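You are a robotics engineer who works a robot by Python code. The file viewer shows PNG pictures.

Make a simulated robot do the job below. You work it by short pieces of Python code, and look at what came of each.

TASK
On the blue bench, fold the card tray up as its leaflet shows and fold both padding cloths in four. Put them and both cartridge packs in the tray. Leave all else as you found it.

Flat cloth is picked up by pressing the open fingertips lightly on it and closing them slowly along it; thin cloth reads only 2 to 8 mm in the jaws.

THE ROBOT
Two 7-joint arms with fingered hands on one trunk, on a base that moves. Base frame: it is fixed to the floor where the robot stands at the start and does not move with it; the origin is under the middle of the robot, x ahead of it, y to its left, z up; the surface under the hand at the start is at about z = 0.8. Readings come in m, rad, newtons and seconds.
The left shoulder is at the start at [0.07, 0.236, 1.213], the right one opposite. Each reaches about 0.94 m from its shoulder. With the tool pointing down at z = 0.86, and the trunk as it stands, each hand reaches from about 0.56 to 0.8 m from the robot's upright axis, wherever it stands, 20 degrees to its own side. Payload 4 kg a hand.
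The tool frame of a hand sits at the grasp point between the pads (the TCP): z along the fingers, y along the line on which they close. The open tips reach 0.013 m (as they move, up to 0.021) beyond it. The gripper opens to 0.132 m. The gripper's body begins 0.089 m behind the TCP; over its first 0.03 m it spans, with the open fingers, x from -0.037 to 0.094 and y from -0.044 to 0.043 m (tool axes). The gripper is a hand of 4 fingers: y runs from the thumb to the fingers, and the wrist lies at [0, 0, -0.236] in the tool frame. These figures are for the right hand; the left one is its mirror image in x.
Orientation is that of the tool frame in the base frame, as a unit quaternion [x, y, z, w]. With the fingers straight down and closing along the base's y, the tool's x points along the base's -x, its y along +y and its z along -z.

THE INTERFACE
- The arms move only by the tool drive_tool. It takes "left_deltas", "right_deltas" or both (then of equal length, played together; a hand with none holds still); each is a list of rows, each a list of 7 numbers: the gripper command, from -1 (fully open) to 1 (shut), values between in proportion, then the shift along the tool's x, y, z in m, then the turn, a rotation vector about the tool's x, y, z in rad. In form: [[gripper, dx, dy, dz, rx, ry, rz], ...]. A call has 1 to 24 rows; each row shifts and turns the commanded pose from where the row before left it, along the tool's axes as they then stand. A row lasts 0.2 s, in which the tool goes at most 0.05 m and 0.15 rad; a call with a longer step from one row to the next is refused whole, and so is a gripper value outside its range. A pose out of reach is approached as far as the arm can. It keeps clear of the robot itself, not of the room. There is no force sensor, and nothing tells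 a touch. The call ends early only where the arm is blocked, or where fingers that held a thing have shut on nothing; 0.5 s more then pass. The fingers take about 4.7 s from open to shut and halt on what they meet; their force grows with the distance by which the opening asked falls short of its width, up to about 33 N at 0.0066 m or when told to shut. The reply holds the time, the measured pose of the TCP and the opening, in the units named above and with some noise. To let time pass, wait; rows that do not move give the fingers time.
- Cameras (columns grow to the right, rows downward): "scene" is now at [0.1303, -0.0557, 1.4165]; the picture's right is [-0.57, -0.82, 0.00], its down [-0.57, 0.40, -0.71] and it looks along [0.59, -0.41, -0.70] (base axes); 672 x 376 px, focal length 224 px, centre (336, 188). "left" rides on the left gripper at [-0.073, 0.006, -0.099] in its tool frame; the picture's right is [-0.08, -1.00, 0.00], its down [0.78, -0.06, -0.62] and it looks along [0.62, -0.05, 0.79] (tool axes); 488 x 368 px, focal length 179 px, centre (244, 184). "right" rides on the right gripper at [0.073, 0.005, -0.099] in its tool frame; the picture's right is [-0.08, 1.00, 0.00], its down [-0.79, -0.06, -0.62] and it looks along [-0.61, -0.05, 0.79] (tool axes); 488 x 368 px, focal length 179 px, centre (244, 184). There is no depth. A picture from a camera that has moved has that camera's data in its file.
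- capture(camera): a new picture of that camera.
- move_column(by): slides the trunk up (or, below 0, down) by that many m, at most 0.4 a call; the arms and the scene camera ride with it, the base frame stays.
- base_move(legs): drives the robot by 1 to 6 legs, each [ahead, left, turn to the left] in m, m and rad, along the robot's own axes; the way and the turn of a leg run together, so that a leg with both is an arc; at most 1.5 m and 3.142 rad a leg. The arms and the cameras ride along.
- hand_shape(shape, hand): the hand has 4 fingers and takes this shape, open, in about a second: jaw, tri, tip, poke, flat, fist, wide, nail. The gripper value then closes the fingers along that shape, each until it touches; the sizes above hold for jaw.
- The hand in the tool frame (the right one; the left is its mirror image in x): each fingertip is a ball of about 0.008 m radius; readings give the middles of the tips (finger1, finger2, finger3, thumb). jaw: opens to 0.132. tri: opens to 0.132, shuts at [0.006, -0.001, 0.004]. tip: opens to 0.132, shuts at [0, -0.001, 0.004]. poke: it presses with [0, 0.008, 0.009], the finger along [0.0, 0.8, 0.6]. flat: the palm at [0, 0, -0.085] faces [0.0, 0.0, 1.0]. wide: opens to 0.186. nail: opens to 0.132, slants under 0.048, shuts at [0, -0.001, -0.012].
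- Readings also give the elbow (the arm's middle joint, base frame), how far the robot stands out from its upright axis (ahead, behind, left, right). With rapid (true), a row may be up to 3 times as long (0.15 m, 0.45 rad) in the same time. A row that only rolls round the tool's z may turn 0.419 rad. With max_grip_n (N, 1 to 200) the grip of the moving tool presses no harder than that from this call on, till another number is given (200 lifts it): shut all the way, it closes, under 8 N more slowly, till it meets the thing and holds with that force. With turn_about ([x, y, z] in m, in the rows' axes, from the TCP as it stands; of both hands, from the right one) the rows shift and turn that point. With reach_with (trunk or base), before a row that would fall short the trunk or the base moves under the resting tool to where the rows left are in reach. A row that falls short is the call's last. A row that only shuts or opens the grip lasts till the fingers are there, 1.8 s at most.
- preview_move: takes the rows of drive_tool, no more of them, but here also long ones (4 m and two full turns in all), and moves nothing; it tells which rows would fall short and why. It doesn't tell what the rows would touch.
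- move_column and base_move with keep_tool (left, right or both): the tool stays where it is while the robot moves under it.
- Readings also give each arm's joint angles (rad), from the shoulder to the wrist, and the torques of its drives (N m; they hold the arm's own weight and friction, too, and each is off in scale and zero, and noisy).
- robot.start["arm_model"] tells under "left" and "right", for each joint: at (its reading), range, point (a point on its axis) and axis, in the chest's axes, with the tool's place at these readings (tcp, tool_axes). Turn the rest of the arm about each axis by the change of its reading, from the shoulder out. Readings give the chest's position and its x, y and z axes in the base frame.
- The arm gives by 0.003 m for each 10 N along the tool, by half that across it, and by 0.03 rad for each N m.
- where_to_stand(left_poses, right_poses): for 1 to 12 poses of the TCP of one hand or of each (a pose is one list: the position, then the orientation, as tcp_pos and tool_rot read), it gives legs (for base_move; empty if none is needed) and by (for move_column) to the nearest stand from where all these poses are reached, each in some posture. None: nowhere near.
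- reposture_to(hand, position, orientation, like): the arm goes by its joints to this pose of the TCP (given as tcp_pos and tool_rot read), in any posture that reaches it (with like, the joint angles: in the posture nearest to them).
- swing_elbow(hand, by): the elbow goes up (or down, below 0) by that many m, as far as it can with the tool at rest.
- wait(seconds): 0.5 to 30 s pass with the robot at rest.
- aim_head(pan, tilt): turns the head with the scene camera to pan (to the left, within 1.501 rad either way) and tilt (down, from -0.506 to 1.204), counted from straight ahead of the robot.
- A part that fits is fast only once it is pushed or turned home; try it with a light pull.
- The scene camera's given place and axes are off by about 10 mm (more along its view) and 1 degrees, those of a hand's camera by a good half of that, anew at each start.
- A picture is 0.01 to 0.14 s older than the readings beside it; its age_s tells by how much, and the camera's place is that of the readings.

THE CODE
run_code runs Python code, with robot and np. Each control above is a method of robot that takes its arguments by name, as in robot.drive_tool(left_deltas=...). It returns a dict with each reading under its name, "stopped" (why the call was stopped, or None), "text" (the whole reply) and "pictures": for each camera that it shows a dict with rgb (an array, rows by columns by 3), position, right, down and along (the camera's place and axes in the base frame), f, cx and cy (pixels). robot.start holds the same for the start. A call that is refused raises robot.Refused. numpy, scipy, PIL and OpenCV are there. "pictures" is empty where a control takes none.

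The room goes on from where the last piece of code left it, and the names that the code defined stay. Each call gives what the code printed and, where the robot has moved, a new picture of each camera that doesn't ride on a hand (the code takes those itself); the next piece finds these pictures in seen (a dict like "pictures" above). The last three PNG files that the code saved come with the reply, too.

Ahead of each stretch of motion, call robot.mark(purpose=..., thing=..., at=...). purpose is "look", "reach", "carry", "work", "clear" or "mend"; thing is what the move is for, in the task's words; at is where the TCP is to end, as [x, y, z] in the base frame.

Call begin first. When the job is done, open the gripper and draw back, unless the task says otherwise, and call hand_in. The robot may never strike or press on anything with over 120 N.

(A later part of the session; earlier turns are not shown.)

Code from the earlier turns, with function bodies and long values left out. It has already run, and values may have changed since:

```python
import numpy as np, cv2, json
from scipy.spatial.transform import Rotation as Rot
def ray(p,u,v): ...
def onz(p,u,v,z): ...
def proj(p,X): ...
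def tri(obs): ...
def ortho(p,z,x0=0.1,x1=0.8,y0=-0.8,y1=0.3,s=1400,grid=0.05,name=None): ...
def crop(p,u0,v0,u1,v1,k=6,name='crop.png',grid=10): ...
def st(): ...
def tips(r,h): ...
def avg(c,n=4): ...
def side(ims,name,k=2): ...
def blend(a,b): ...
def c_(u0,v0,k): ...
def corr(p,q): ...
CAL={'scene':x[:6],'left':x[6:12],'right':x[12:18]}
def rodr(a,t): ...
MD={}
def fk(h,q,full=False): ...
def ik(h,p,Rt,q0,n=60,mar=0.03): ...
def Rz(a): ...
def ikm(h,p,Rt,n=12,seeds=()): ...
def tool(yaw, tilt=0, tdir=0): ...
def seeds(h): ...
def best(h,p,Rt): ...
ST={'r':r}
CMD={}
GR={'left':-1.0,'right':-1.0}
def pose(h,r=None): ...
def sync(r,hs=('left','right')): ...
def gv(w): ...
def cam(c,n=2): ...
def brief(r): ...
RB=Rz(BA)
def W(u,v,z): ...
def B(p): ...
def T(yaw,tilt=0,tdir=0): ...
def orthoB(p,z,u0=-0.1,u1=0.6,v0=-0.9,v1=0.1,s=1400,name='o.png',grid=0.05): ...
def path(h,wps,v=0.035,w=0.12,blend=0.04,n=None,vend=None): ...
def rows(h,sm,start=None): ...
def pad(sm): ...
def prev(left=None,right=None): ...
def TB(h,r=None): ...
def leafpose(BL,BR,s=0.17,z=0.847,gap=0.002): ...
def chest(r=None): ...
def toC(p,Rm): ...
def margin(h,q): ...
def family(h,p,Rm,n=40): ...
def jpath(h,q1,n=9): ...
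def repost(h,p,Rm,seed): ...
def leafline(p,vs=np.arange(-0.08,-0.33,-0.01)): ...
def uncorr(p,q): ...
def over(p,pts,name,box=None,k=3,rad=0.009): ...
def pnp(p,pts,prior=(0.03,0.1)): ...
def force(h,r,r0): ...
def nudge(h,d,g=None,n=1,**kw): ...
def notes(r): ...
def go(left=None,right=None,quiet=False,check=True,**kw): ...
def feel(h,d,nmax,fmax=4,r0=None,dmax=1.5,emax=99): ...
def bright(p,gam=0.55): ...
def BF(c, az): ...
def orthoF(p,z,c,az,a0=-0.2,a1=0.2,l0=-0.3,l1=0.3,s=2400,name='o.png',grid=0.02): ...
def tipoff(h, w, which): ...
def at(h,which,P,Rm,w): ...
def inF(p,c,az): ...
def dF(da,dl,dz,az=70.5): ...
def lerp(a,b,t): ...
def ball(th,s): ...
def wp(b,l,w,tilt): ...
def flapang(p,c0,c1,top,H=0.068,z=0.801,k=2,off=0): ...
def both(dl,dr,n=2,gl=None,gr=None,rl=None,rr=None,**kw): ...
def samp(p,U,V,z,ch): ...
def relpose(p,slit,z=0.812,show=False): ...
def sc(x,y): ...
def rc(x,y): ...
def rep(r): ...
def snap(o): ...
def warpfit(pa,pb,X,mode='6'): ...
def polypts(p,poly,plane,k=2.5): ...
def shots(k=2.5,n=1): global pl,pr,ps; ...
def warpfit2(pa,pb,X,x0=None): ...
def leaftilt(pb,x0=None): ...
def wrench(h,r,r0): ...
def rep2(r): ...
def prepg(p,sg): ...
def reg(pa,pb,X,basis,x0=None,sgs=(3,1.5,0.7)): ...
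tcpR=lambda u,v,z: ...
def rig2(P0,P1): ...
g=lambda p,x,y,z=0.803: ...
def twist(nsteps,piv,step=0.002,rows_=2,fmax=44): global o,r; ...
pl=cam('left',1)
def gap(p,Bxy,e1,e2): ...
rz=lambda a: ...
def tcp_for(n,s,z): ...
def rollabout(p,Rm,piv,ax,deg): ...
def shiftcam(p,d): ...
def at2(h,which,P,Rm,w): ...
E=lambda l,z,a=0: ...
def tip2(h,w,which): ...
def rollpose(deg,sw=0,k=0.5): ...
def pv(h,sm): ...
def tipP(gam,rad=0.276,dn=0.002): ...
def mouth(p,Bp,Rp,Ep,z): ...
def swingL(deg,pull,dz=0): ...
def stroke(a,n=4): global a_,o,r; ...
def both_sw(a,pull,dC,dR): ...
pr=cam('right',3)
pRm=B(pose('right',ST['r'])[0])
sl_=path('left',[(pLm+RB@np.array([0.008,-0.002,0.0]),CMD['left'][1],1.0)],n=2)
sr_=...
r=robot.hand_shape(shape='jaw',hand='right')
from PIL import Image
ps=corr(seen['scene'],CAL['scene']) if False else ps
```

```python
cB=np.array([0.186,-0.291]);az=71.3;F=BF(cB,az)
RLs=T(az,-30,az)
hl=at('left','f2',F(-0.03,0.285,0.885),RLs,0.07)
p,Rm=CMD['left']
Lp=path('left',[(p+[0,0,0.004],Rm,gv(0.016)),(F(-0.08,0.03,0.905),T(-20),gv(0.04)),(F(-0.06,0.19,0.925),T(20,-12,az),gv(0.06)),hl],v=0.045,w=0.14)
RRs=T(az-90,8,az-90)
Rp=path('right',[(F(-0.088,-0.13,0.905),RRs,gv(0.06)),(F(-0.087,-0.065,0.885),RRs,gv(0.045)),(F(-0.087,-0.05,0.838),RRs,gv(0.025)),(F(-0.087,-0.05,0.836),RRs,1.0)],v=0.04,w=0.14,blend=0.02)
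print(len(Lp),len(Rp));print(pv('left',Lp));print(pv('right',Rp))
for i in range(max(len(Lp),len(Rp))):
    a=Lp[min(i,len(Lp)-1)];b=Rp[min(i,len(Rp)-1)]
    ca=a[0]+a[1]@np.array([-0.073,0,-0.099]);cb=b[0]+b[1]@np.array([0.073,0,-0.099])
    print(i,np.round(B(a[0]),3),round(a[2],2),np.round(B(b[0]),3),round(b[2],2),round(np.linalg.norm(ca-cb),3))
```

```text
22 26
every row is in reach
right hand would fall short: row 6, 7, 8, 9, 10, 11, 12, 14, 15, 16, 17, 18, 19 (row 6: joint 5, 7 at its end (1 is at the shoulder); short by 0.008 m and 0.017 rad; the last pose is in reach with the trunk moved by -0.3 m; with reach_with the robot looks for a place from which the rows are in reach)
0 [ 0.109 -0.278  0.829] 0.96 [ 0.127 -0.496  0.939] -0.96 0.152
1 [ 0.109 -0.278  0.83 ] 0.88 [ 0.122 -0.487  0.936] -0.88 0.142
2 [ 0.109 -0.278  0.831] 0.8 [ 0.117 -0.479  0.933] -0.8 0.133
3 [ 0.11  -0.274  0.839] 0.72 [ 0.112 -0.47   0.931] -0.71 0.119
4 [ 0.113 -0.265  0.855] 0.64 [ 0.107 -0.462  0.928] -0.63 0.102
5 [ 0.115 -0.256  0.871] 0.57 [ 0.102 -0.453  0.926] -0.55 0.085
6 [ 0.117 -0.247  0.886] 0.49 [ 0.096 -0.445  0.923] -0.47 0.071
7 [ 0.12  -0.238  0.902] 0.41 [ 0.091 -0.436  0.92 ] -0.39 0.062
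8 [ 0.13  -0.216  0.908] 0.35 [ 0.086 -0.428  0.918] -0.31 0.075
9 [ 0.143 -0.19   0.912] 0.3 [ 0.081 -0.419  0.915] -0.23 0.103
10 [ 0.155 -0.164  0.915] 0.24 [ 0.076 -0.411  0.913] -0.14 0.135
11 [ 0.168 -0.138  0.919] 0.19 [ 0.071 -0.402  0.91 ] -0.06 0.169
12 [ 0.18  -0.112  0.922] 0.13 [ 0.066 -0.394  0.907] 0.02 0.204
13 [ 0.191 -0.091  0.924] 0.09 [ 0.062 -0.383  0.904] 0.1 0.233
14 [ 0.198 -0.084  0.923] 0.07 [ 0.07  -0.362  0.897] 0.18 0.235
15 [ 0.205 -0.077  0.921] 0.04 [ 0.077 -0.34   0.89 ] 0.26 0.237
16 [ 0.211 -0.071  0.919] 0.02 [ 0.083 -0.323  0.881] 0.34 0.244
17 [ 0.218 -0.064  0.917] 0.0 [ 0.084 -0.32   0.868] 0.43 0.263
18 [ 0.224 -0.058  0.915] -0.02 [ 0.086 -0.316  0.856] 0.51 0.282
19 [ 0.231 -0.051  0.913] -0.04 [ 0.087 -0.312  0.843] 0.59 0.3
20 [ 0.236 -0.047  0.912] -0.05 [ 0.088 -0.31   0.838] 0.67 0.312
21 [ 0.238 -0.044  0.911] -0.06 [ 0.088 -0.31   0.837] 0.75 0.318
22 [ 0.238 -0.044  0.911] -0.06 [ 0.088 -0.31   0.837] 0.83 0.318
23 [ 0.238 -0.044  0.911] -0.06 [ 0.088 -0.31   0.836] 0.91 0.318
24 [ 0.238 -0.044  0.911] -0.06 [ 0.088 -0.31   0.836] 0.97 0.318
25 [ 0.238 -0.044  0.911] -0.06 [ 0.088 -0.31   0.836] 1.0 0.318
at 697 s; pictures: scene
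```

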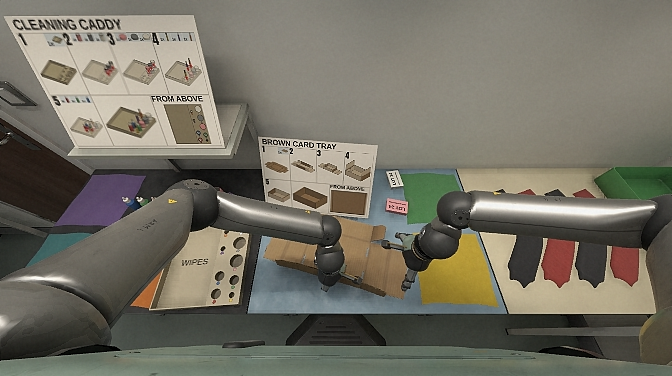

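```python
r=ST['r'];print(np.round(r['right_joint angles'],2),np.round(r['left_joint angles'],2))
print([j['range'] for j in robot.start['arm_model']['right']['joints']] if 'joints' in robot.start['arm_model']['right'] else robot.start['arm_model']['right'].keys())
for nm,Rm in [('0',T(az-90)),('15/71',T(az-90,15,az)),('25/71',T(az-90,25,az)),('-15/71',T(az-90,-15,az)),('15/50',T(az-90,15,50))]:
    Rp=path('right',[(F(-0.088,-0.13,0.905),Rm,gv(0.06)),(F(-0.087,-0.065,0.885),Rm,gv(0.045)),(F(-0.087,-0.05,0.838),Rm,gv(0.025)),(F(-0.08,-0.05,0.89),Rm,1.0)],v=0.04,w=0.14,blend=0.02)
    print(nm,pv('right',Rp)[:200])
```

```text
[ 1.03  0.94 -1.74  2.19 -1.14 -0.67  2.85] [ 0.97  0.2  -1.95  1.61 -1.09 -0.58  2.49]
dict_keys(['at', 'range', 'point', 'axis', 'slides', 'tcp', 'tool_axes'])
0 right hand would fall short: row 7, 8, 9, 11, 13, 15, 16, 17, 18, 19, 20, 21, 22, 24 (row 7: joint 5, 7 at its end (1 is at the shoulder); short by 0.021 m and 0.035 rad; the last pose is in reach wit
15/71 right hand would fall short: row 14, 15, 16, 17, 18, 19 (row 14: the arm would meet the other arm; short by 0.015 m and 0.0 rad; the last pose is in reach with the trunk moved by -0.45 m; with reach_w
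25/71 right hand would fall short: row 15, 16, 17, 18, 19 (row 15: the arm would meet the other arm; short by 0.014 m and 0.0 rad; the last pose is in reach with the trunk moved by -0.15 m; with reach_with 
-15/71 right hand would fall short: row 4, 5, 6, 7, 8, 9, 10, 11, 12, 13, 14, 15, 22, 24 (row 4: joint 5, 7 at its end (1 is at the shoulder); short by 0.008 m and 0.017 rad; the last pose is in reach with t
15/50 right hand would fall short: row 14, 15, 16, 17, 18, 19, 21, 22, 23 (row 14: the arm would meet the other arm; short by 0.013 m and 0.0 rad; the last pose is in reach with the trunk moved by -0.5 m; w
at 701 s; pictures: scene
```

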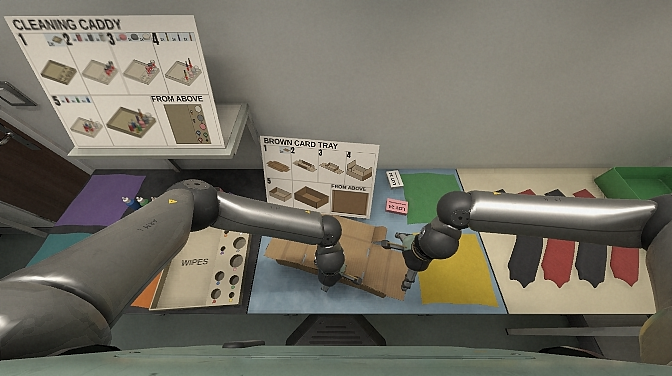

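```python
RRs=T(az-90,18,58)
p,Rm=CMD['left']
Lp=path('left',[(p+[0,0,0.004],Rm,gv(0.014)),(F(-0.08,0.05,0.90),T(-20),gv(0.025)),(F(-0.06,0.19,0.925),T(10,-12,az),gv(0.045)),hl],v=0.045,w=0.14)
Rp=path('right',[(F(-0.088,-0.20,0.91),RRs,gv(0.035))],v=0.04,w=0.14)
n0=len(Rp)
sv=CMD['right'],GR['right'];CMD['right']=Rp[-1][:2];GR['right']=Rp[-1][2]
Rp+=path('right',[(F(-0.088,-0.065,0.888),RRs,gv(0.035)),(F(-0.087,-0.05,0.838),RRs,gv(0.022)),(F(-0.087,-0.05,0.836),RRs,1.0)],v=0.035,w=0.14,blend=0.02)
CMD['right'],GR['right']=sv
Lp=[(p,Rm,1.0)]*(n0-7)+Lp
dm=[]
for i in range(max(len(Lp),len(Rp))):
    a=Lp[min(i,len(Lp)-1)];b=Rp[min(i,len(Rp)-1)]
    ca=a[0]+a[1]@np.array([-0.073,0,-0.099]);cb=b[0]+b[1]@np.array([0.073,0,-0.099]);dm.append(np.linalg.norm(ca-cb))
print(n0,len(Lp),len(Rp),np.round(dm,2))
assert min(dm)>0.095
robot.mark(purpose='mend',thing='card tray blank caught at the leaflet: take its near wall, go to its left flap',at=list(map(float,hl[0])))
r=go(left=Lp,right=Rp)
rep(r);shots()
```

```text
20 32 33 [0.16 0.15 0.15 0.15 0.14 0.14 0.14 0.14 0.14 0.13 0.13 0.13 0.13 0.13 0.13 0.12 0.12 0.13 0.17 0.21 0.23 0.25 0.25 0.24 0.24 0.25 0.27 0.29 0.31 0.32 0.34
 0.34 0.34]
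t 710.6 stopped None
left [0.4596 0.1306 0.9043] err mm [ 1.6  5.3 -6.5] rot [-0.002  0.019 -0.007] w 0.0681 q [ 0.53  0.76 -0.73  1.32 -1.44 -0.12  3.02] tau [10.74, 10.73, 3.24, 6.25, -0.25, 0.24, -0.03]
right [ 0.2678 -0.1111  0.8368] err mm [1.3 1.9 0.8] rot [-0.002 -0.011  0.   ] w 0.0096 q [ 0.69  0.58 -1.79  1.9  -0.51 -0.89  2.62] tau [9.07, 2.01, 3.66, 5.74, 0.09, 0.2, 0.06]
l at [ 0.2386 -0.0388  0.9043] err [ 0.7  5.5 -6.5] F [ 0.2 -5.5 -5.7] tip 40.1 | r at [ 0.0885 -0.3084  0.8368] err [1.  2.  0.8] F [ 5.   2.6 -0.4] tip 27.7 |  None
at 711 s; pictures: scene, r.png, l.png
```

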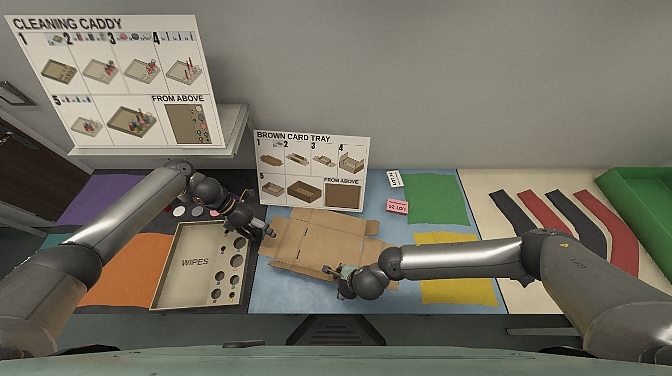

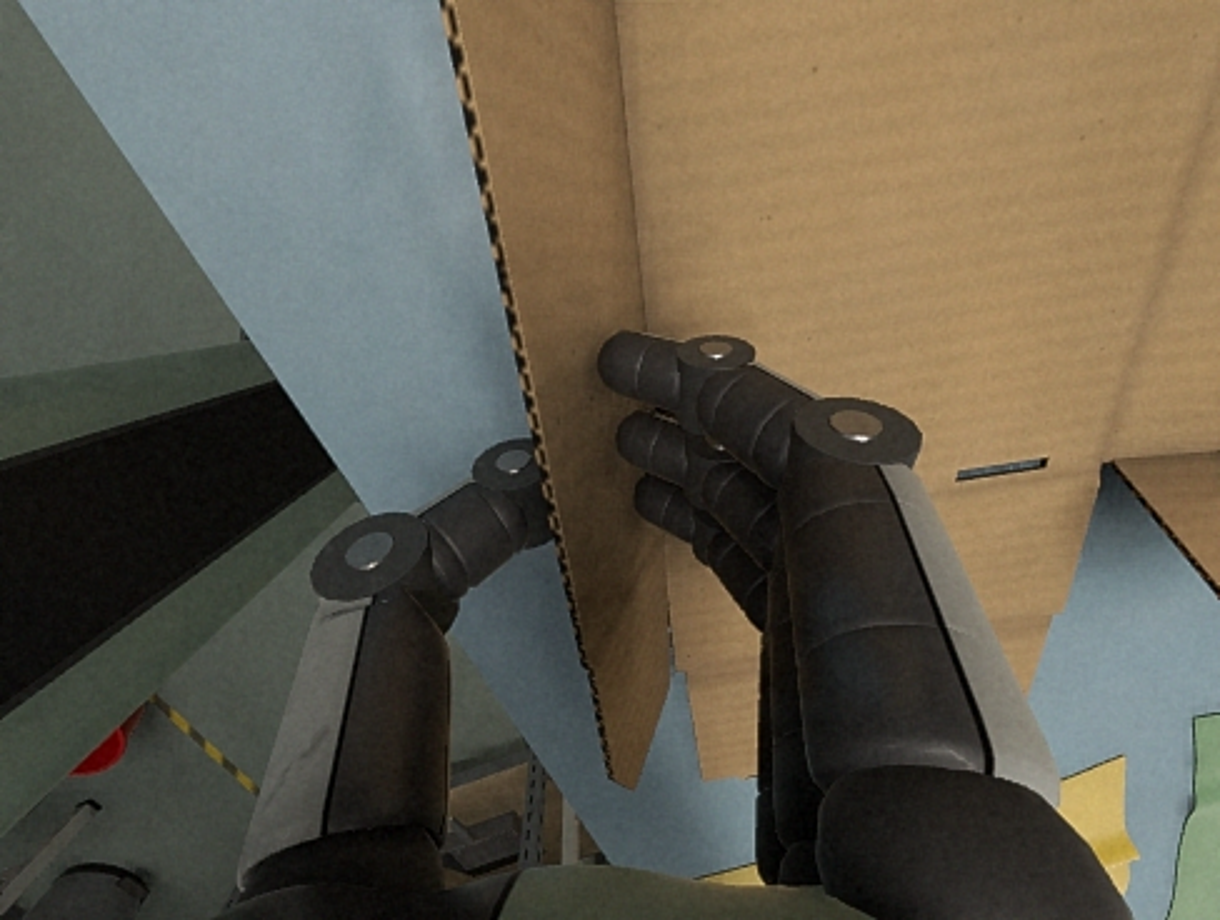

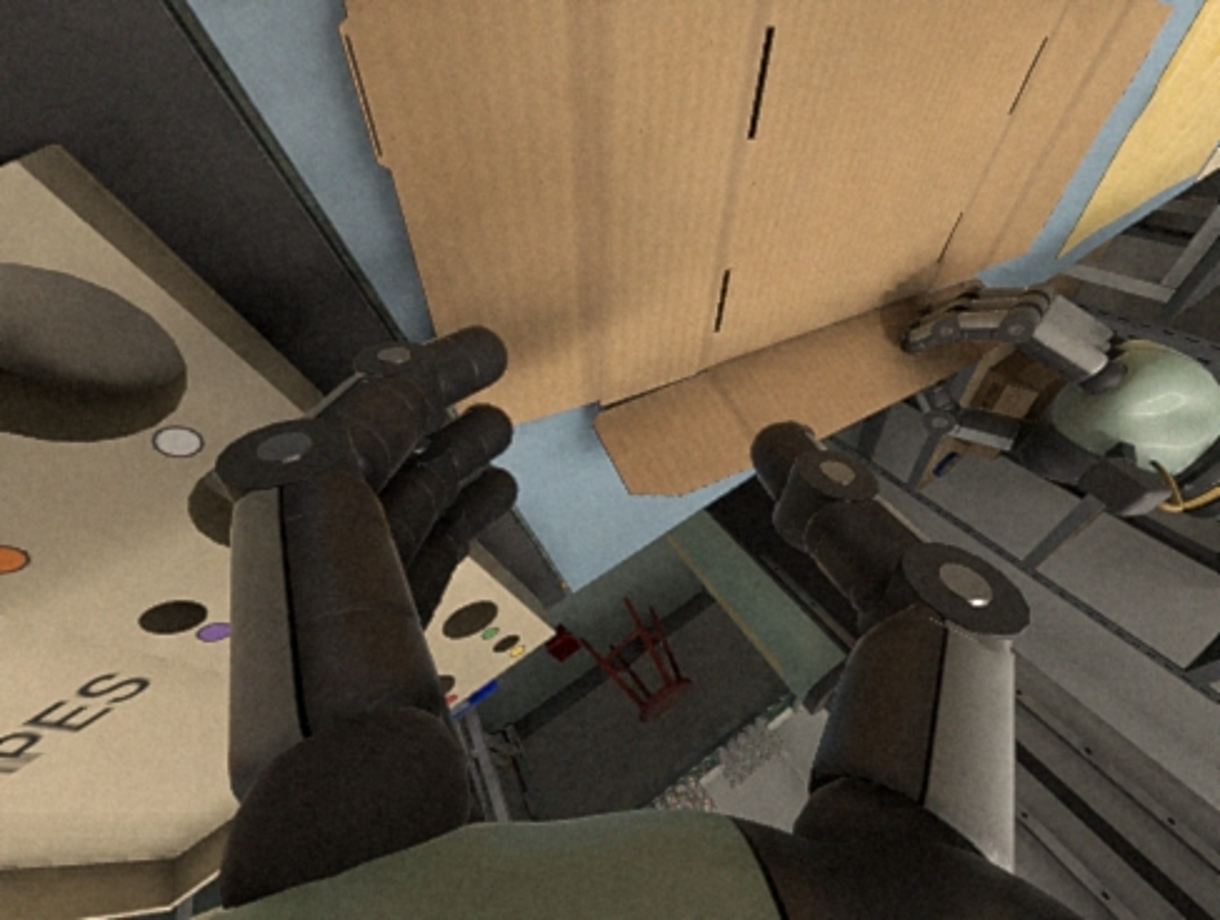

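```python
ps=corr(seen['scene'],CAL['scene'])
orthoB(ps,0.803,-0.05,0.55,-0.6,0.25,1500,'o.png',0.05)
print(MD['left']['rng'])
for xy in [(769,28),(752,138),(728,270),(718,331),(345,25),(385,165),(455,425),(600,402),(1047,38),(1012,113),(962,212),(940,262)]: print(xy,np.round(g(pl,*xy),4))
print(ST['r']['text'])
```

```text
[[-1.1519  2.9671]
 [-0.4014  2.5656]
 [-2.5656  2.5656]
 [ 0.0349  2.5133]
 [-1.4661  1.4661]
 [-2.0071  2.0071]
 [-3.002   3.002 ]]
(769, 28) [ 0.2976 -0.1806  0.803 ]
(752, 138) [ 0.2634 -0.1724  0.803 ]
(728, 270) [ 0.2091 -0.1569  0.803 ]
(718, 331) [ 0.1762 -0.1483  0.803 ]
(345, 25) [ 0.3339 -0.0318  0.803 ]
(385, 165) [ 0.3031 -0.0239  0.803 ]
(455, 425) [0.2051 0.0031 0.803 ]
(600, 402) [ 0.1736 -0.0675  0.803 ]
(1047, 38) [ 0.2443 -0.385   0.803 ]
(1012, 113) [ 0.212  -0.3764  0.803 ]
(962, 212) [ 0.1613 -0.3578  0.803 ]
(940, 262) [ 0.1288 -0.3508  0.803 ]
time: 710.6
left_tcp_pos: [0.4596, 0.1306, 0.9043]
left_tool_rot: [0.235, 0.935, -0.254, -0.072]
left_gripper_width: 0.0681
left_shape: jaw
left_fingertips: [[-0.0232, 0.0421, 0.0047], [-0.0002, 0.0417, 0.0054], [0.0229, 0.0427, 0.0041], [0.0, -0.0439, 0.0026]]
left_joint angles: [0.527, 0.764, -0.726, 1.318, -1.445, -0.117, 3.016]
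left_joint torques: [10.74, 10.73, 3.24, 6.25, -0.25, 0.24, -0.03]
left_elbow: [0.284, 0.376, 1.2401]
right_tcp_pos: [0.2678, -0.1111, 0.8368]
right_tool_rot: [0.846, 0.509, 0.153, -0.044]
right_gripper_width: 0.0096
right_shape: jaw
right_fingertips: [[0.0231, 0.0069, 0.0027], [0.0, 0.0096, 0.0039], [-0.0231, 0.0139, 0.0057], [0.0, -0.0088, 0.0005]]
right_joint angles: [0.691, 0.583, -1.794, 1.901, -0.511, -0.892, 2.621]
right_joint torques: [9.07, 2.01, 3.66, 5.74, 0.09, 0.2, 0.06]
right_elbow: [0.18, -0.4799, 1.2171]
left joints allow a turn about the tool's z of: [6.283, 0.0]
right joints allow a turn about the tool's z of: [2.443, -6.283]
trunk travel left (down, up): [-0.937, 0.003]
robot x, y, heading: [-0.0119, -0.0402, -0.159]
stands out: [0.55, 0.29, 0.54, 0.47]
chest position: [-0.0073, -0.042, 1.4575]
chest axes: [[0.9866, -0.1631, -0.0027], [0.1631, 0.9866, -0.0007], [0.0028, 0.0003, 1.0]]
head pan, tilt: [-0.002, 0.998]
at 711 s; pictures: o.png
```

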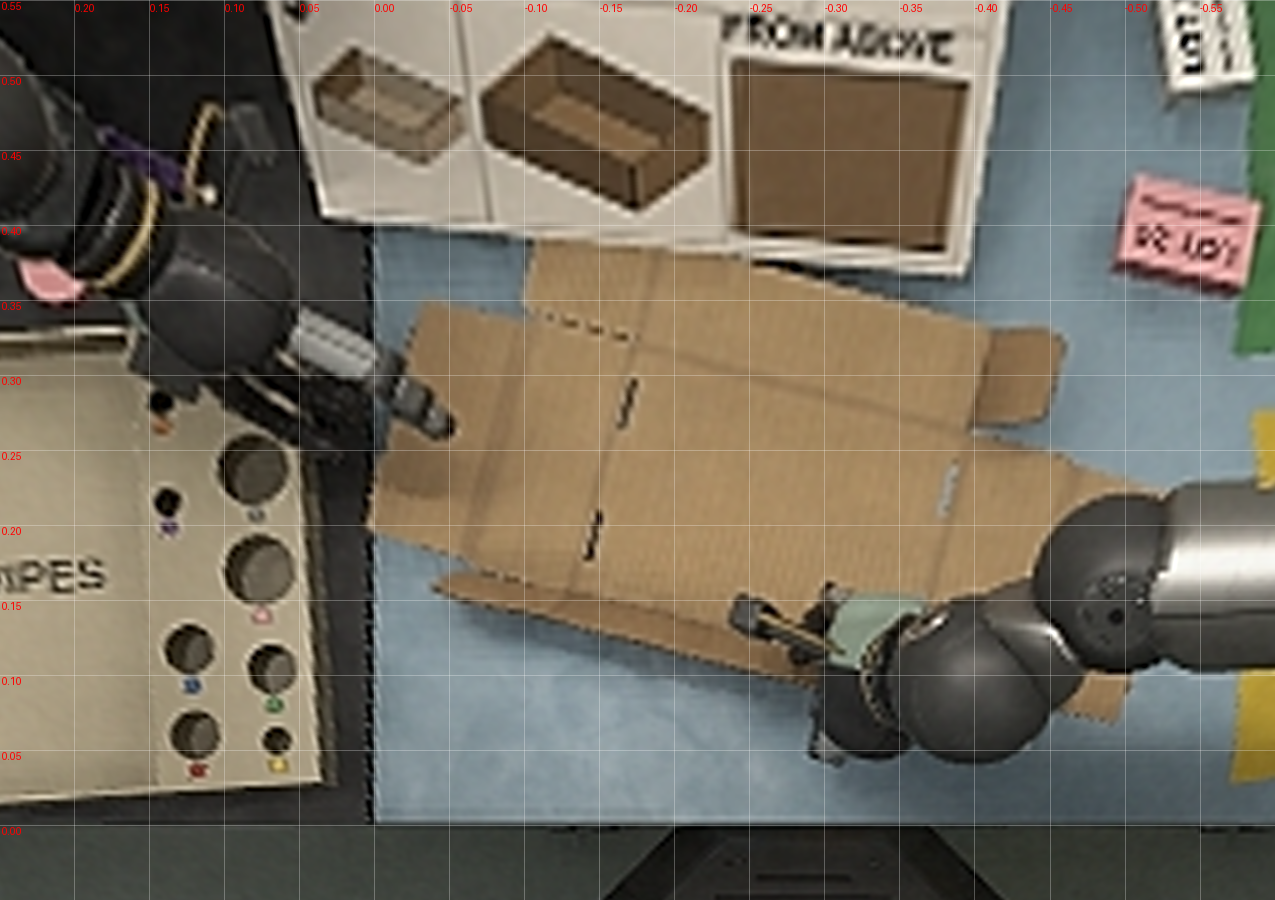

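```python
def toolray(h,x,y,X):
    s=-1 if h=='left' else 1
    c=np.array([0.073*s,0.0055,-0.099])
    rt=np.array([-0.08,s*1.0,0]);dn=np.array([-0.785*s,-0.06,-0.62]);al=np.array([-0.615*s,-0.05,0.79])
    d=al+rt*(x/2.5-244)/179+dn*(y/2.5-184)/179
    return c+d*(X-c[0])/d[0]
print('left w.068 tip',toolray('left',478,355,-0.023),'dip',toolray('left',392,356,-0.032),'pip',toolray('left',283,447,-0.034))
print('   thumb tip',toolray('left',783,452,0),'dip',toolray('left',835,470,-0.009),'pip',toolray('left',967,585,-0.011))
print('right shut tip',toolray('right',630,365,0.023),'dip',toolray('right',715,349,0.032),'pip',toolray('right',857,425,0.034))
print('   thumb dip',toolray('right',515,461,0.009),'pip',toolray('right',369,549,0.011))
print('right open tip',toolray('right',900,340,0.023),'dip',toolray('right',957,346,0.032),'pip',toolray('right',1012,446,0.034))
print('   thumb tip',toolray('right',335,460,0.0),'dip',toolray('right',300,477,0.009),'pip',toolray('right',279,577,0.011))
cB=(np.array([0.2805,-0.1765])+[0.1926,-0.1526]+[0.228,-0.381]+[0.145,-0.3543])/4;print(cB,np.degrees(np.arctan2(0.2031,0.0501)))
```

```text
left w.068 tip [-0.023   0.034   0.0039] dip [-0.032   0.0447 -0.0178] pip [-0.034   0.0464 -0.0506]
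   thumb tip [ 0.     -0.0503  0.0036] dip [-0.009  -0.0544 -0.0151] pip [-0.011  -0.0641 -0.0494]
right shut tip [0.023  0.0063 0.003 ] dip [ 0.032   0.0241 -0.0109] pip [ 0.034   0.0386 -0.0443]
   thumb dip [ 0.009  -0.0225 -0.0148] pip [ 0.011  -0.0456 -0.0422]
right open tip [0.023  0.0728 0.0058] dip [ 0.032   0.0692 -0.0175] pip [ 0.034   0.0556 -0.0513]
   thumb tip [ 0.     -0.0802  0.0029] dip [ 0.009  -0.0754 -0.0158] pip [ 0.011  -0.0601 -0.0478]
[ 0.2115 -0.2661] 76.14311664727238
at 711 s; pictures: none, as the robot has not moved
```

```python
az=76.1;lh=np.array([np.cos(np.radians(az)),np.sin(np.radians(az)),0]);ah=np.array([lh[1],-lh[0],0])
cB2=cB-0.035*lh[:2];F=BF(cB2,az)
pR,RR=CMD['right']
Rp=path('right',[(pR+RB@(-0.035*lh+0.007*ah+[0,0,0.05]),T(az-90,18,62),1.0)],v=0.012,w=0.05)
RLs=T(64,-30,az)
Lp=path('left',[at('left','f2',F(-0.03,0.298,0.87),RLs,0.06),at('left','f2',F(-0.03,0.288,0.826),RLs,0.06)],v=0.015,w=0.05,blend=0.01)
Lp=[(CMD['left'][0],RLs,GR['left'])]*2+Lp
for s in (Lp[2],Lp[-1]):
    q,e=ik('left',*toC(s[0],s[1]),ST['r']['left_joint angles']);print(np.round(q,2),e)
robot.mark(purpose='mend',thing='card tray blank: raise it so the left flap can be scooped',at=list(map(float,Lp[-1][0])))
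r=go(left=Lp,right=Rp);rep(r);shots()
```

```text
[ 0.49  0.76 -0.67  1.34 -1.44 -0.14  2.97] 0.006759568683488055
[ 0.45  0.74 -0.76  1.25 -1.27 -0.13  2.77] 0.00018750461456756393
t 713.8 stopped None
left [0.4491 0.1344 0.8446] err mm [-0.2  3.5 -4.3] rot [ 0.004  0.023 -0.004] w 0.0601 q [ 0.49  0.76 -0.84  1.22 -1.25 -0.07  2.78] tau [9.75, 11.76, 3.34, 6.46, -0.22, 0.19, -0.02]
right [ 0.2591 -0.1464  0.8859] err mm [-0.   1.5 -0.1] rot [ 0.002 -0.011 -0.004] w 0.0036 q [ 0.77  0.72 -1.77  2.09 -0.65 -0.87  2.66] tau [11.04, 2.64, 4.94, 6.55, 0.4, 0.06, -0.12]
l at [ 0.2276 -0.0368  0.8446] err [-0.7  3.4 -4.3] F [ 0.7 -6.4 -6.3] tip 36.2 | r at [ 0.0857 -0.3447  0.8859] err [-0.3  1.5 -0.1] F [ 3.7  3.9 -4.5] tip 24.7 |  None
at 714 s; pictures: scene, r.png, l.png
```

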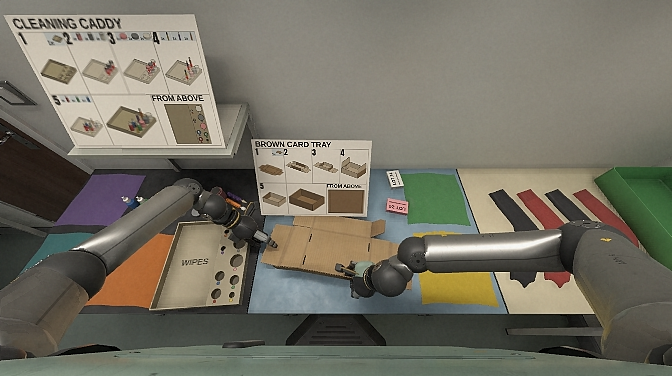

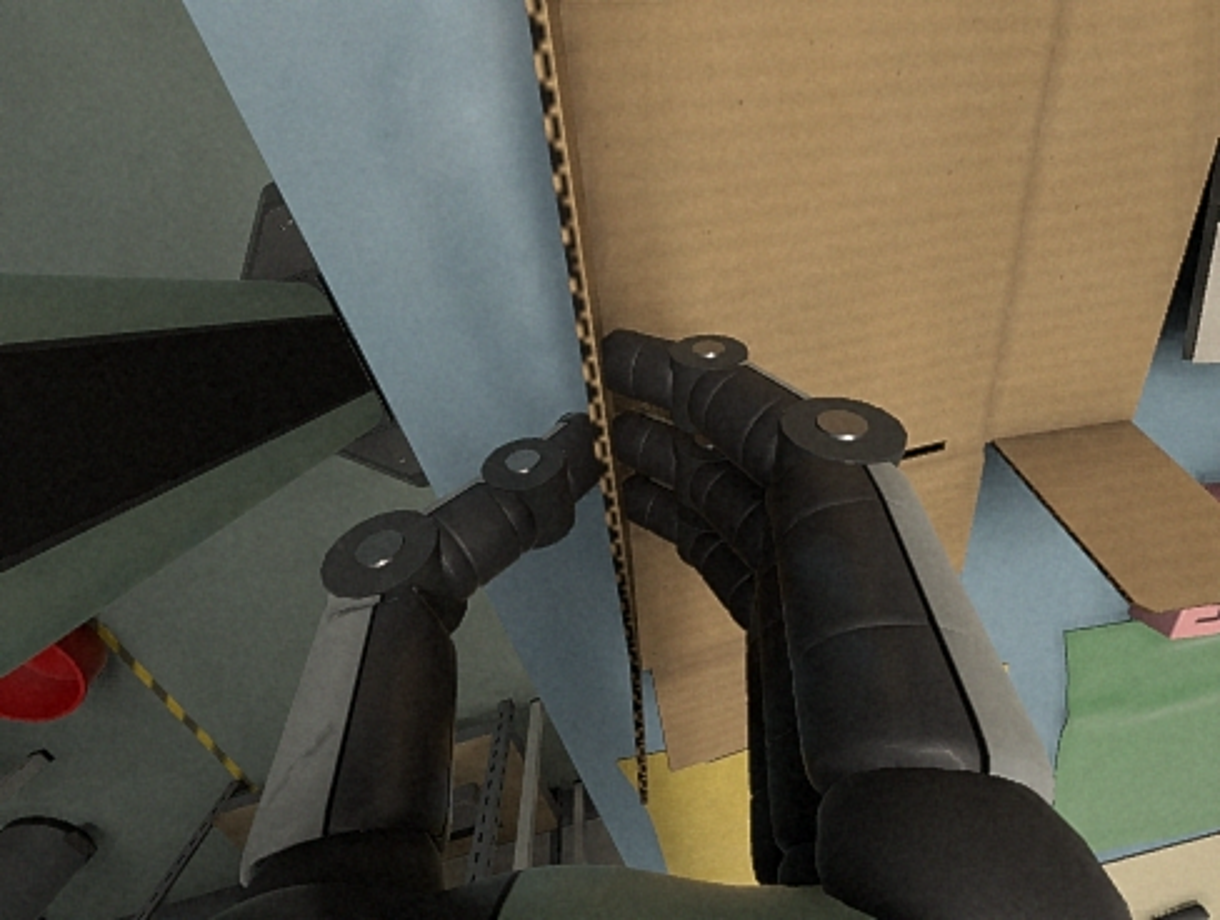

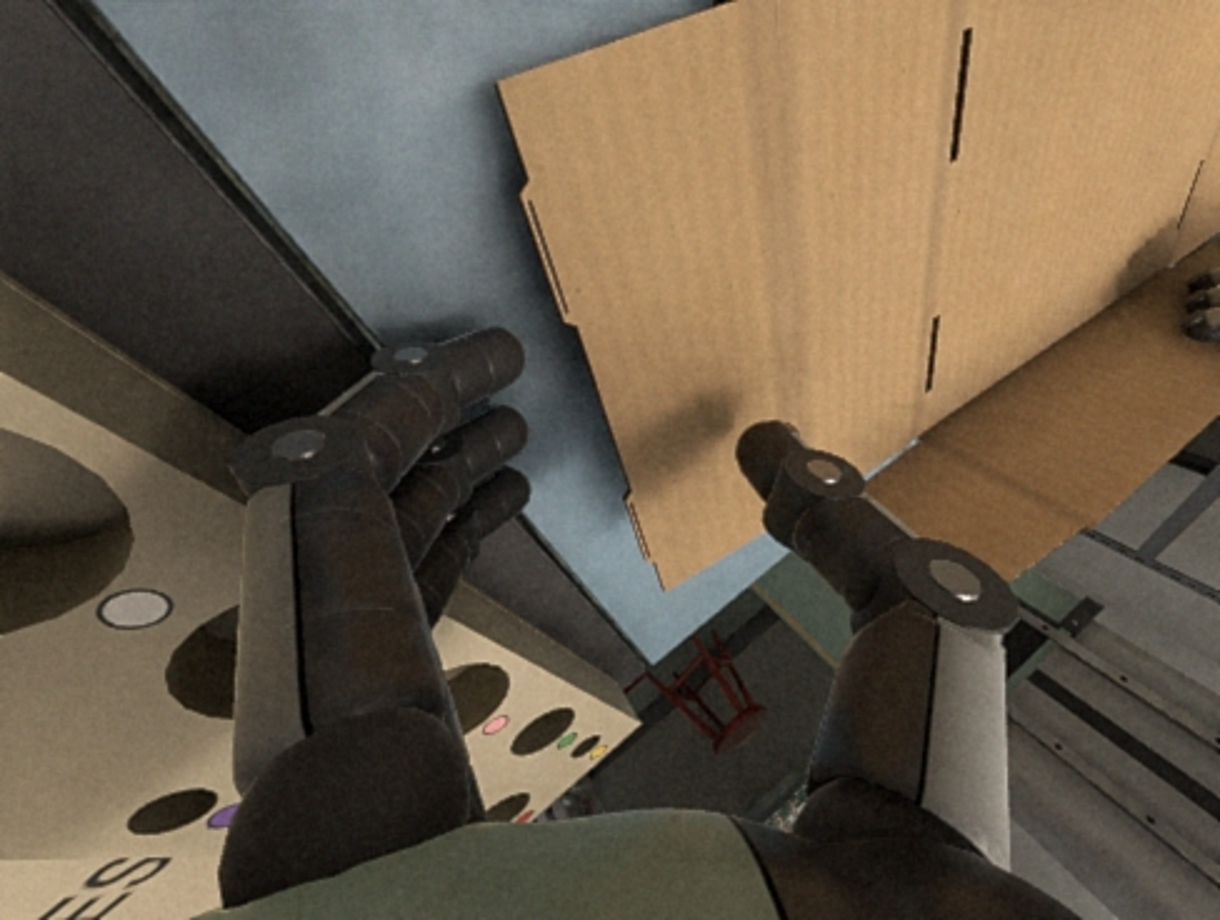

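```python
from scipy.optimize import least_squares
def pj(p,X):
    d=np.asarray(X)-p['position'];z=d@p['along']
    return np.stack([p['cx']+p['f']*(d@p['right'])/z,p['cy']+p['f']*(d@p['down'])/z],-1)
def fitpose(obs,x0):
    # obs: list of (pic,scale,(x,y),(a,l,h)); x0: u,v,z,az,tilt about l (near up +), roll (left up +)
    def M(x):
        t=np.radians(x[3]);A=np.array([[np.sin(t),np.cos(t),0],[-np.cos(t),np.sin(t),0],[0,0,1.]])
        return A@Rot.from_euler('yx',np.radians([x[4],x[5]])).as_matrix()
    def res(x): return np.concatenate([pj(p,W(*(x[:3]+M(x)@np.array(m))))-np.array(xy)/k for p,k,xy,m in obs])
    s=least_squares(res,np.array(x0,float),x_scale=[.01,.01,.01,1,1,1]);print(np.round(s.x,4),'rms',np.sqrt(np.mean(s.fun**2)).round(2));return s.x,M(s.x)
obs=[(pl,2.5,xy,m) for xy,m in [((499,82),(0.079,0.26,0)),((666,590),(-0.079,0.26,0)),((967,29),(0.0605,0.109,0)),((954,160),(0.0255,0.109,0)),((937,317),(-0.0255,0.109,0)),((929,391),(-0.0605,0.109,0)),((1202,161),(-0.0255,-0.109,0)),((1180,228),(-0.0605,-0.109,0))]]
x,Mb=fitpose(obs,[0.2,-0.3,0.83,76,17,0])
for m in [(0.079,0.26,0),(0,0.26,0),(-0.03,0.26,0),(-0.079,0.26,0),(0,0.114,0)]:print(m,np.round(x[:3]+Mb@np.array(m),4))
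p,Rm=pose('left')
for t in ST['r']['left_fingertips']:print(np.round(B(p+Rm@np.array(t)),4))
```

```text
[ 0.1873 -0.2953  0.8301 79.9014  8.6727  0.3486] rms 1.5
(0.079, 0.26, 0) [ 0.3098 -0.053   0.8198]
(0, 0.26, 0) [ 0.2329 -0.0393  0.8317]
(-0.03, 0.26, 0) [ 0.2037 -0.0342  0.8362]
(-0.079, 0.26, 0) [ 0.156  -0.0257  0.8436]
(0, 0.114, 0) [ 0.2073 -0.1831  0.8308]
[ 0.263  -0.0196  0.8238]
[ 0.2419 -0.0093  0.8214]
[ 0.221  -0.0004  0.82  ]
[ 0.2114 -0.0692  0.8618]
at 714 s; pictures: none, as the robot has not moved
```

```python
c3=x[:3].copy();azb=x[3]
def FB(a,l,h,c=None,M=None): return W(*((c3 if c is None else c)+(Mb if M is None else M)@np.array([a,l,h])))
def flapball(a,r,b,dz=0.0,sg=1):
    b=np.radians(b);return FB(a,sg*(0.114+r*np.cos(b)+0.011*np.sin(b)),r*np.sin(b)-0.011*np.cos(b))+[0,0,dz]
RLs=T(66,-30,80)
pR,RR=CMD['right']
Rp=path('right',[(pR+[0,0,0.015],RR,1.0)],n=3)
Lp=path('left',[at('left','f2',FB(-0.025,0.285,-0.013),RLs,0.075),at('left','f2',FB(-0.025,0.249,-0.012),RLs,0.085),at('left','f2',flapball(-0.022,0.133,14,0.008),RLs,0.085),at('left','f2',flapball(-0.02,0.128,30,0.008),RLs,0.085),at('left','f2',flapball(-0.015,0.12,48,0.008),RLs,0.09)],v=0.014,w=0.05,blend=0.01)
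robot.mark(purpose='mend',thing='card tray blank: bend the left flap up so it clears the leaflet',at=list(map(float,Lp[-1][0])))
r=go(left=Lp,right=Rp);rep(r);shots()
```

```text
Traceback (most recent call last):
  File "code174", line 11, in <module>
    r=go(left=Lp,right=Rp);rep(r);shots()
  File "code30", line 9, in go
    raise RuntimeError('preview: '+pv['text'])
RuntimeError: preview: left hand would fall short: row 12, 13, 14, 15, 16 (row 12: joint 5, 7 at its end (1 is at the shoulder); short by 0.008 m and 0.0 rad; another posture of the arm reaches the last pose; with reach_with the robot looks for a place from which the rows are in reach)
left fingertips at the last pose, as now bent (base frame): [[0.445, 0.058, 0.928], [0.426, 0.07, 0.926], [0.406, 0.082, 0.923], [0.387, 0.015, 0.966]]
right fingertips at the last pose, as now bent (base frame): [[0.275, -0.128, 0.905], [0.267, -0.149, 0.898], [0.26, -0.169, 0.89], [0.254, -0.144, 0.899]]
at 714 s; pictures: scene
```

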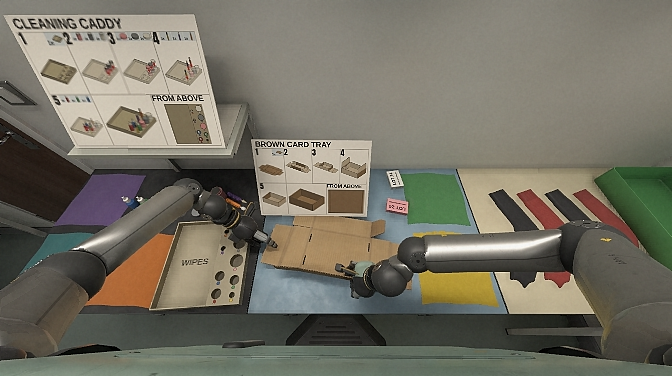

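```python
def T2(yaw,t1,t2):
    # yaw, then tool z tilted toward the fingers' azimuth by t1 and toward (yaw-90) by t2
    t=np.hypot(t1,t2);return T(yaw,t,yaw-np.degrees(np.arctan2(t2,t1)))
q0=np.array(ST['r']['left_joint angles'])
for nm,P in [('48',flapball(-0.015,0.12,48,0.008)),('90',flapball(0,0.075,90,0.008)),('130',flapball(0.01,0.056,130,0.008))]:
    print(nm)
    for yaw in (70,55):
        for t1 in (-40,-30,-15):
            s=''
            for t2 in (-15,0,15,30):
                p,Rm,_=at('left','f2',P,T2(yaw,t1,t2),0.09)
                q,e=ik('left',*toC(p,Rm),q0);s+=' | t2 %d e %.3f q5 %.2f q7 %.2f'%(t2,e,q[4],q[6])
            print(' ',yaw,t1,s)
```

```text
48
  70 -40  | t2 -15 e 0.048 q5 -1.44 q7 2.97 | t2 0 e 0.042 q5 -1.44 q7 2.97 | t2 15 e 0.009 q5 -1.44 q7 2.97 | t2 30 e 0.000 q5 -0.78 q7 2.96
  70 -30  | t2 -15 e 0.073 q5 -1.44 q7 2.97 | t2 0 e 0.060 q5 -1.44 q7 2.97 | t2 15 e 0.019 q5 -1.44 q7 2.97 | t2 30 e 0.000 q5 -0.80 q7 2.93
  70 -15  | t2 -15 e 0.103 q5 -1.44 q7 2.97 | t2 0 e 0.074 q5 -1.44 q7 2.97 | t2 15 e 0.022 q5 -1.44 q7 2.97 | t2 30 e 0.000 q5 -0.73 q7 2.85
  55 -40  | t2 -15 e 0.021 q5 -1.44 q7 2.97 | t2 0 e 0.015 q5 -1.44 q7 2.97 | t2 15 e 0.000 q5 -1.33 q7 2.94 | t2 30 e 0.000 q5 -1.01 q7 2.79
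  55 -30  | t2 -15 e 0.048 q5 -1.44 q7 2.97 | t2 0 e 0.036 q5 -1.44 q7 2.97 | t2 15 e 0.002 q5 -1.44 q7 2.97 | t2 30 e 0.000 q5 -0.90 q7 2.84
  55 -15  | t2 -15 e 0.085 q5 -1.44 q7 2.97 | t2 0 e 0.059 q5 -1.44 q7 2.97 | t2 15 e 0.012 q5 -1.44 q7 2.97 | t2 30 e 0.000 q5 -0.75 q7 2.82
90
  70 -40  | t2 -15 e 0.059 q5 -1.44 q7 2.97 | t2 0 e 0.052 q5 -1.44 q7 2.97 | t2 15 e 0.014 q5 -1.44 q7 2.97 | t2 30 e 0.000 q5 -0.81 q7 2.94
  70 -30  | t2 -15 e 0.076 q5 -1.44 q7 2.97 | t2 0 e 0.066 q5 -1.44 q7 2.97 | t2 15 e 0.020 q5 -1.44 q7 2.97 | t2 30 e 0.000 q5 -0.83 q7 2.89
  70 -15  | t2 -15 e 0.098 q5 -1.44 q7 2.97 | t2 0 e 0.068 q5 -1.44 q7 2.97 | t2 15 e 0.016 q5 -1.44 q7 2.97 | t2 30 e 0.000 q5 -0.64 q7 2.78
  55 -40  | t2 -15 e 0.032 q5 -1.44 q7 2.97 | t2 0 e 0.029 q5 -1.44 q7 2.97 | t2 15 e 0.000 q5 -1.44 q7 2.97 | t2 30 e 0.000 q5 -0.99 q7 2.84
  55 -30  | t2 -15 e 0.057 q5 -1.44 q7 2.97 | t2 0 e 0.049 q5 -1.44 q7 2.97 | t2 15 e 0.011 q5 -1.44 q7 2.97 | t2 30 e 0.000 q5 -0.90 q7 2.87
  55 -15  | t2 -15 e 0.087 q5 -1.44 q7 2.97 | t2 0 e 0.066 q5 -1.44 q7 2.97 | t2 15 e 0.016 q5 -1.44 q7 2.97 | t2 30 e 0.000 q5 -0.76 q7 2.83
130
  70 -40  | t2 -15 e 0.049 q5 -1.44 q7 2.97 | t2 0 e 0.040 q5 -1.44 q7 2.97 | t2 15 e 0.000 q5 -1.43 q7 2.97 | t2 30 e 0.000 q5 -0.72 q7 2.90
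  70 -30  | t2 -15 e 0.061 q5 -1.44 q7 2.97 | t2 0 e 0.051 q5 -1.44 q7 2.97 | t2 15 e 0.003 q5 -1.44 q7 2.97 | t2 30 e 0.000 q5 -0.64 q7 2.88
  70 -15  | t2 -15 e 0.067 q5 -1.44 q7 2.97 | t2 0 e 0.046 q5 -1.44 q7 2.97 | t2 15 e 0.000 q5 -1.36 q7 2.94 | t2 30 e 0.000 q5 -0.44 q7 2.71
  55 -40  | t2 -15 e 0.025 q5 -1.44 q7 2.97 | t2 0 e 0.022 q5 -1.44 q7 2.97 | t2 15 e 0.000 q5 -1.28 q7 2.97 | t2 30 e 0.000 q5 -0.95 q7 2.80
  55 -30  | t2 -15 e 0.047 q5 -1.44 q7 2.97 | t2 0 e 0.039 q5 -1.44 q7 2.97 | t2 15 e 0.000 q5 -1.43 q7 2.97 | t2 30 e 0.000 q5 -0.85 q7 2.81
  55 -15  | t2 -15 e 0.067 q5 -1.44 q7 2.97 | t2 0 e 0.051 q5 -1.44 q7 2.97 | t2 15 e 0.002 q5 -1.44 q7 2.97 | t2 30 e 0.000 q5 -0.67 q7 2.74
at 714 s; pictures: none, as the robot has not moved
```

```python
Lp=path('left',[at('left','f2',FB(-0.025,0.285,-0.013),T2(66,-30,3),0.075),at('left','f2',FB(-0.025,0.249,-0.012),T2(66,-32,6),0.085),at('left','f2',flapball(-0.022,0.133,14,0.006),T2(64,-33,15),0.085),at('left','f2',flapball(-0.018,0.128,30,0.004),T2(62,-33,22),0.085),at('left','f2',flapball(-0.01,0.12,48,0.004),T2(62,-32,26),0.09)],v=0.014,w=0.06,blend=0.01)
r=go(left=Lp,right=Rp);rep(r);shots()
```

```text
t 721.5 stopped None
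left [0.406  0.0504 0.9453] err mm [ 1.7  3.6 -3.3] rot [ 0.005  0.02  -0.003] w 0.0889 q [ 0.14  0.95 -0.63  1.88 -0.94 -0.1   2.96] tau [5.96, 11.59, 3.41, 8.11, 0.57, 0.63, -0.12]
right [ 0.259  -0.1469  0.9004] err mm [-0.1  1.  -0.6] rot [-0.002 -0.009 -0.002] w 0.0034 q [ 0.78  0.72 -1.75  2.13 -0.73 -0.88  2.72] tau [11.23, 2.33, 5.22, 6.24, 0.55, 0.14, -0.15]
l at [ 0.1987 -0.1266  0.9453] err [ 1.1  3.8 -3.3] F [  4.4  -8.4 -11. ] tip 50.7 | r at [ 0.0857 -0.3452  0.9004] err [-0.3  0.9 -0.6] F [ 3.   2.8 -3.1] tip 25.8 |  None
at 721 s; pictures: scene, r.png, l.png
```

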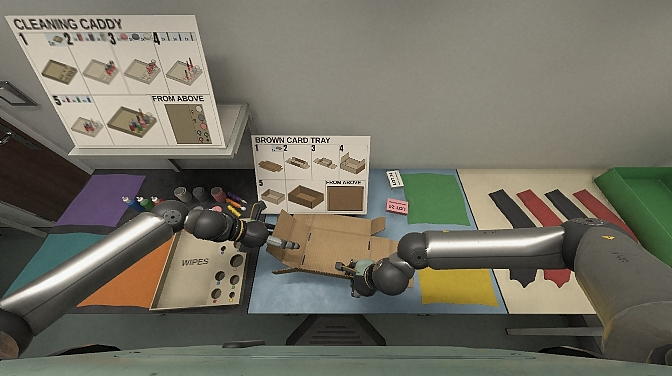

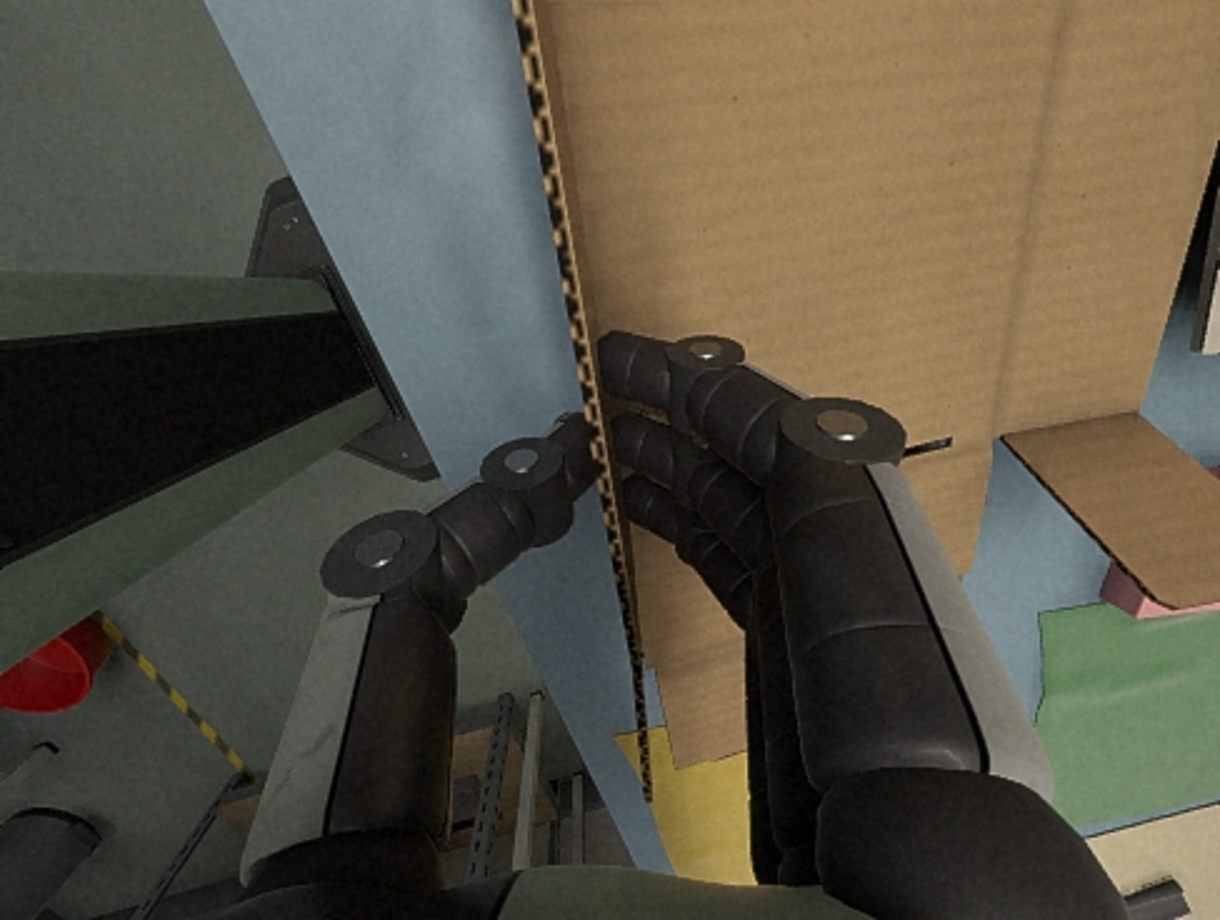

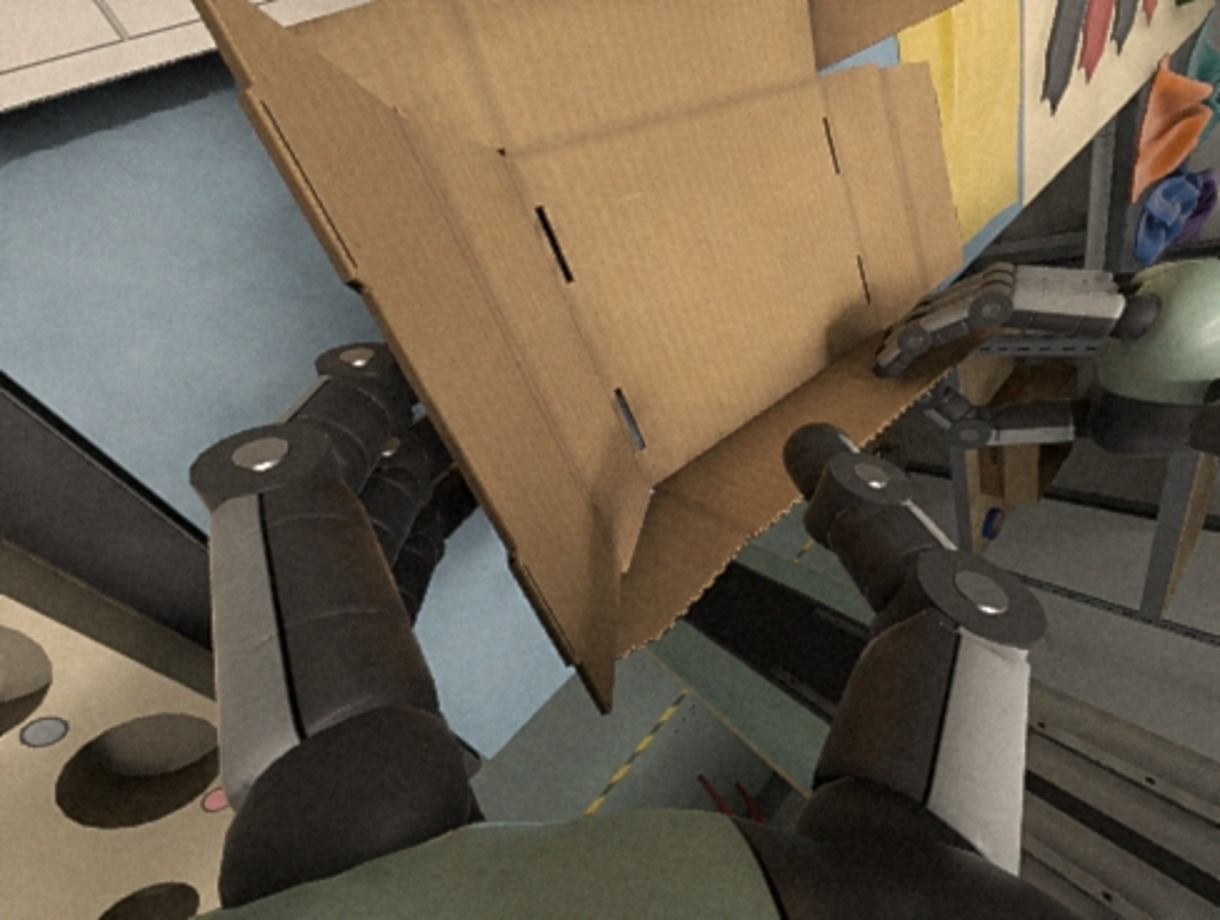

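```python
SL=lambda sg,k:[(0.0605,0.109*sg,0),(0.0255,0.109*sg,0),(-0.0255,0.109*sg,0),(-0.0605,0.109*sg,0)][k]
obs=[(pl,2.5,xy,m) for xy,m in [((540,207),SL(1,0)),((570,281),SL(1,1)),((618,389),SL(1,2)),((643,448),SL(1,3)),((826,117),SL(-1,0)),((837,174),SL(-1,1)),((860,256),SL(-1,2)),((870,303),SL(-1,3)),((502,152),(0.0875,0.114,0)),((817,72),(0.0875,-0.114,0))]]
x,Mb=fitpose(obs,[0.2,-0.3,0.83,76,17,0]);c3=x[:3].copy()
def onplane_a(p,xy,a):
    d=RB.T@(p['along']+p['right']*(xy[0]/2.5-p['cx'])/p['f']+p['down']*(xy[1]/2.5-p['cy'])/p['f']);o=B(p['position'])
    o=Mb.T@(o-c3);d=Mb.T@d;return o+d*(a-o[0])/d[0]
for xy,a in [((625,570),-0.087),((610,712),-0.079),((398,108),0.087)]:
    P=onplane_a(pl,xy,a);print(xy,np.round(P,3),np.degrees(np.arctan2(P[2],P[1]-0.114)).round(),np.hypot(P[2],P[1]-0.114).round(3))
for m in [(0.0875,0.114,0),(-0.0875,0.114,0),(0.0875,-0.114,0),(-0.0875,-0.114,0)]:print(m,np.round(c3+Mb@np.array(m),3))
```

```text
[ 0.1912 -0.2909  0.8505 81.2553  8.4214  0.5408] rms 0.91
(625, 570) [-0.087  0.163  0.042] 40.0 0.064
(610, 712) [-0.079  0.205  0.104] 49.0 0.138
(398, 108) [0.087 0.163 0.041] 40.0 0.064
(0.0875, 0.114, 0) [ 0.294 -0.191  0.839]
(-0.0875, 0.114, 0) [ 0.123 -0.165  0.864]
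(0.0875, -0.114, 0) [ 0.259 -0.417  0.837]
(-0.0875, -0.114, 0) [ 0.088 -0.39   0.862]
at 721 s; pictures: none, as the robot has not moved
```

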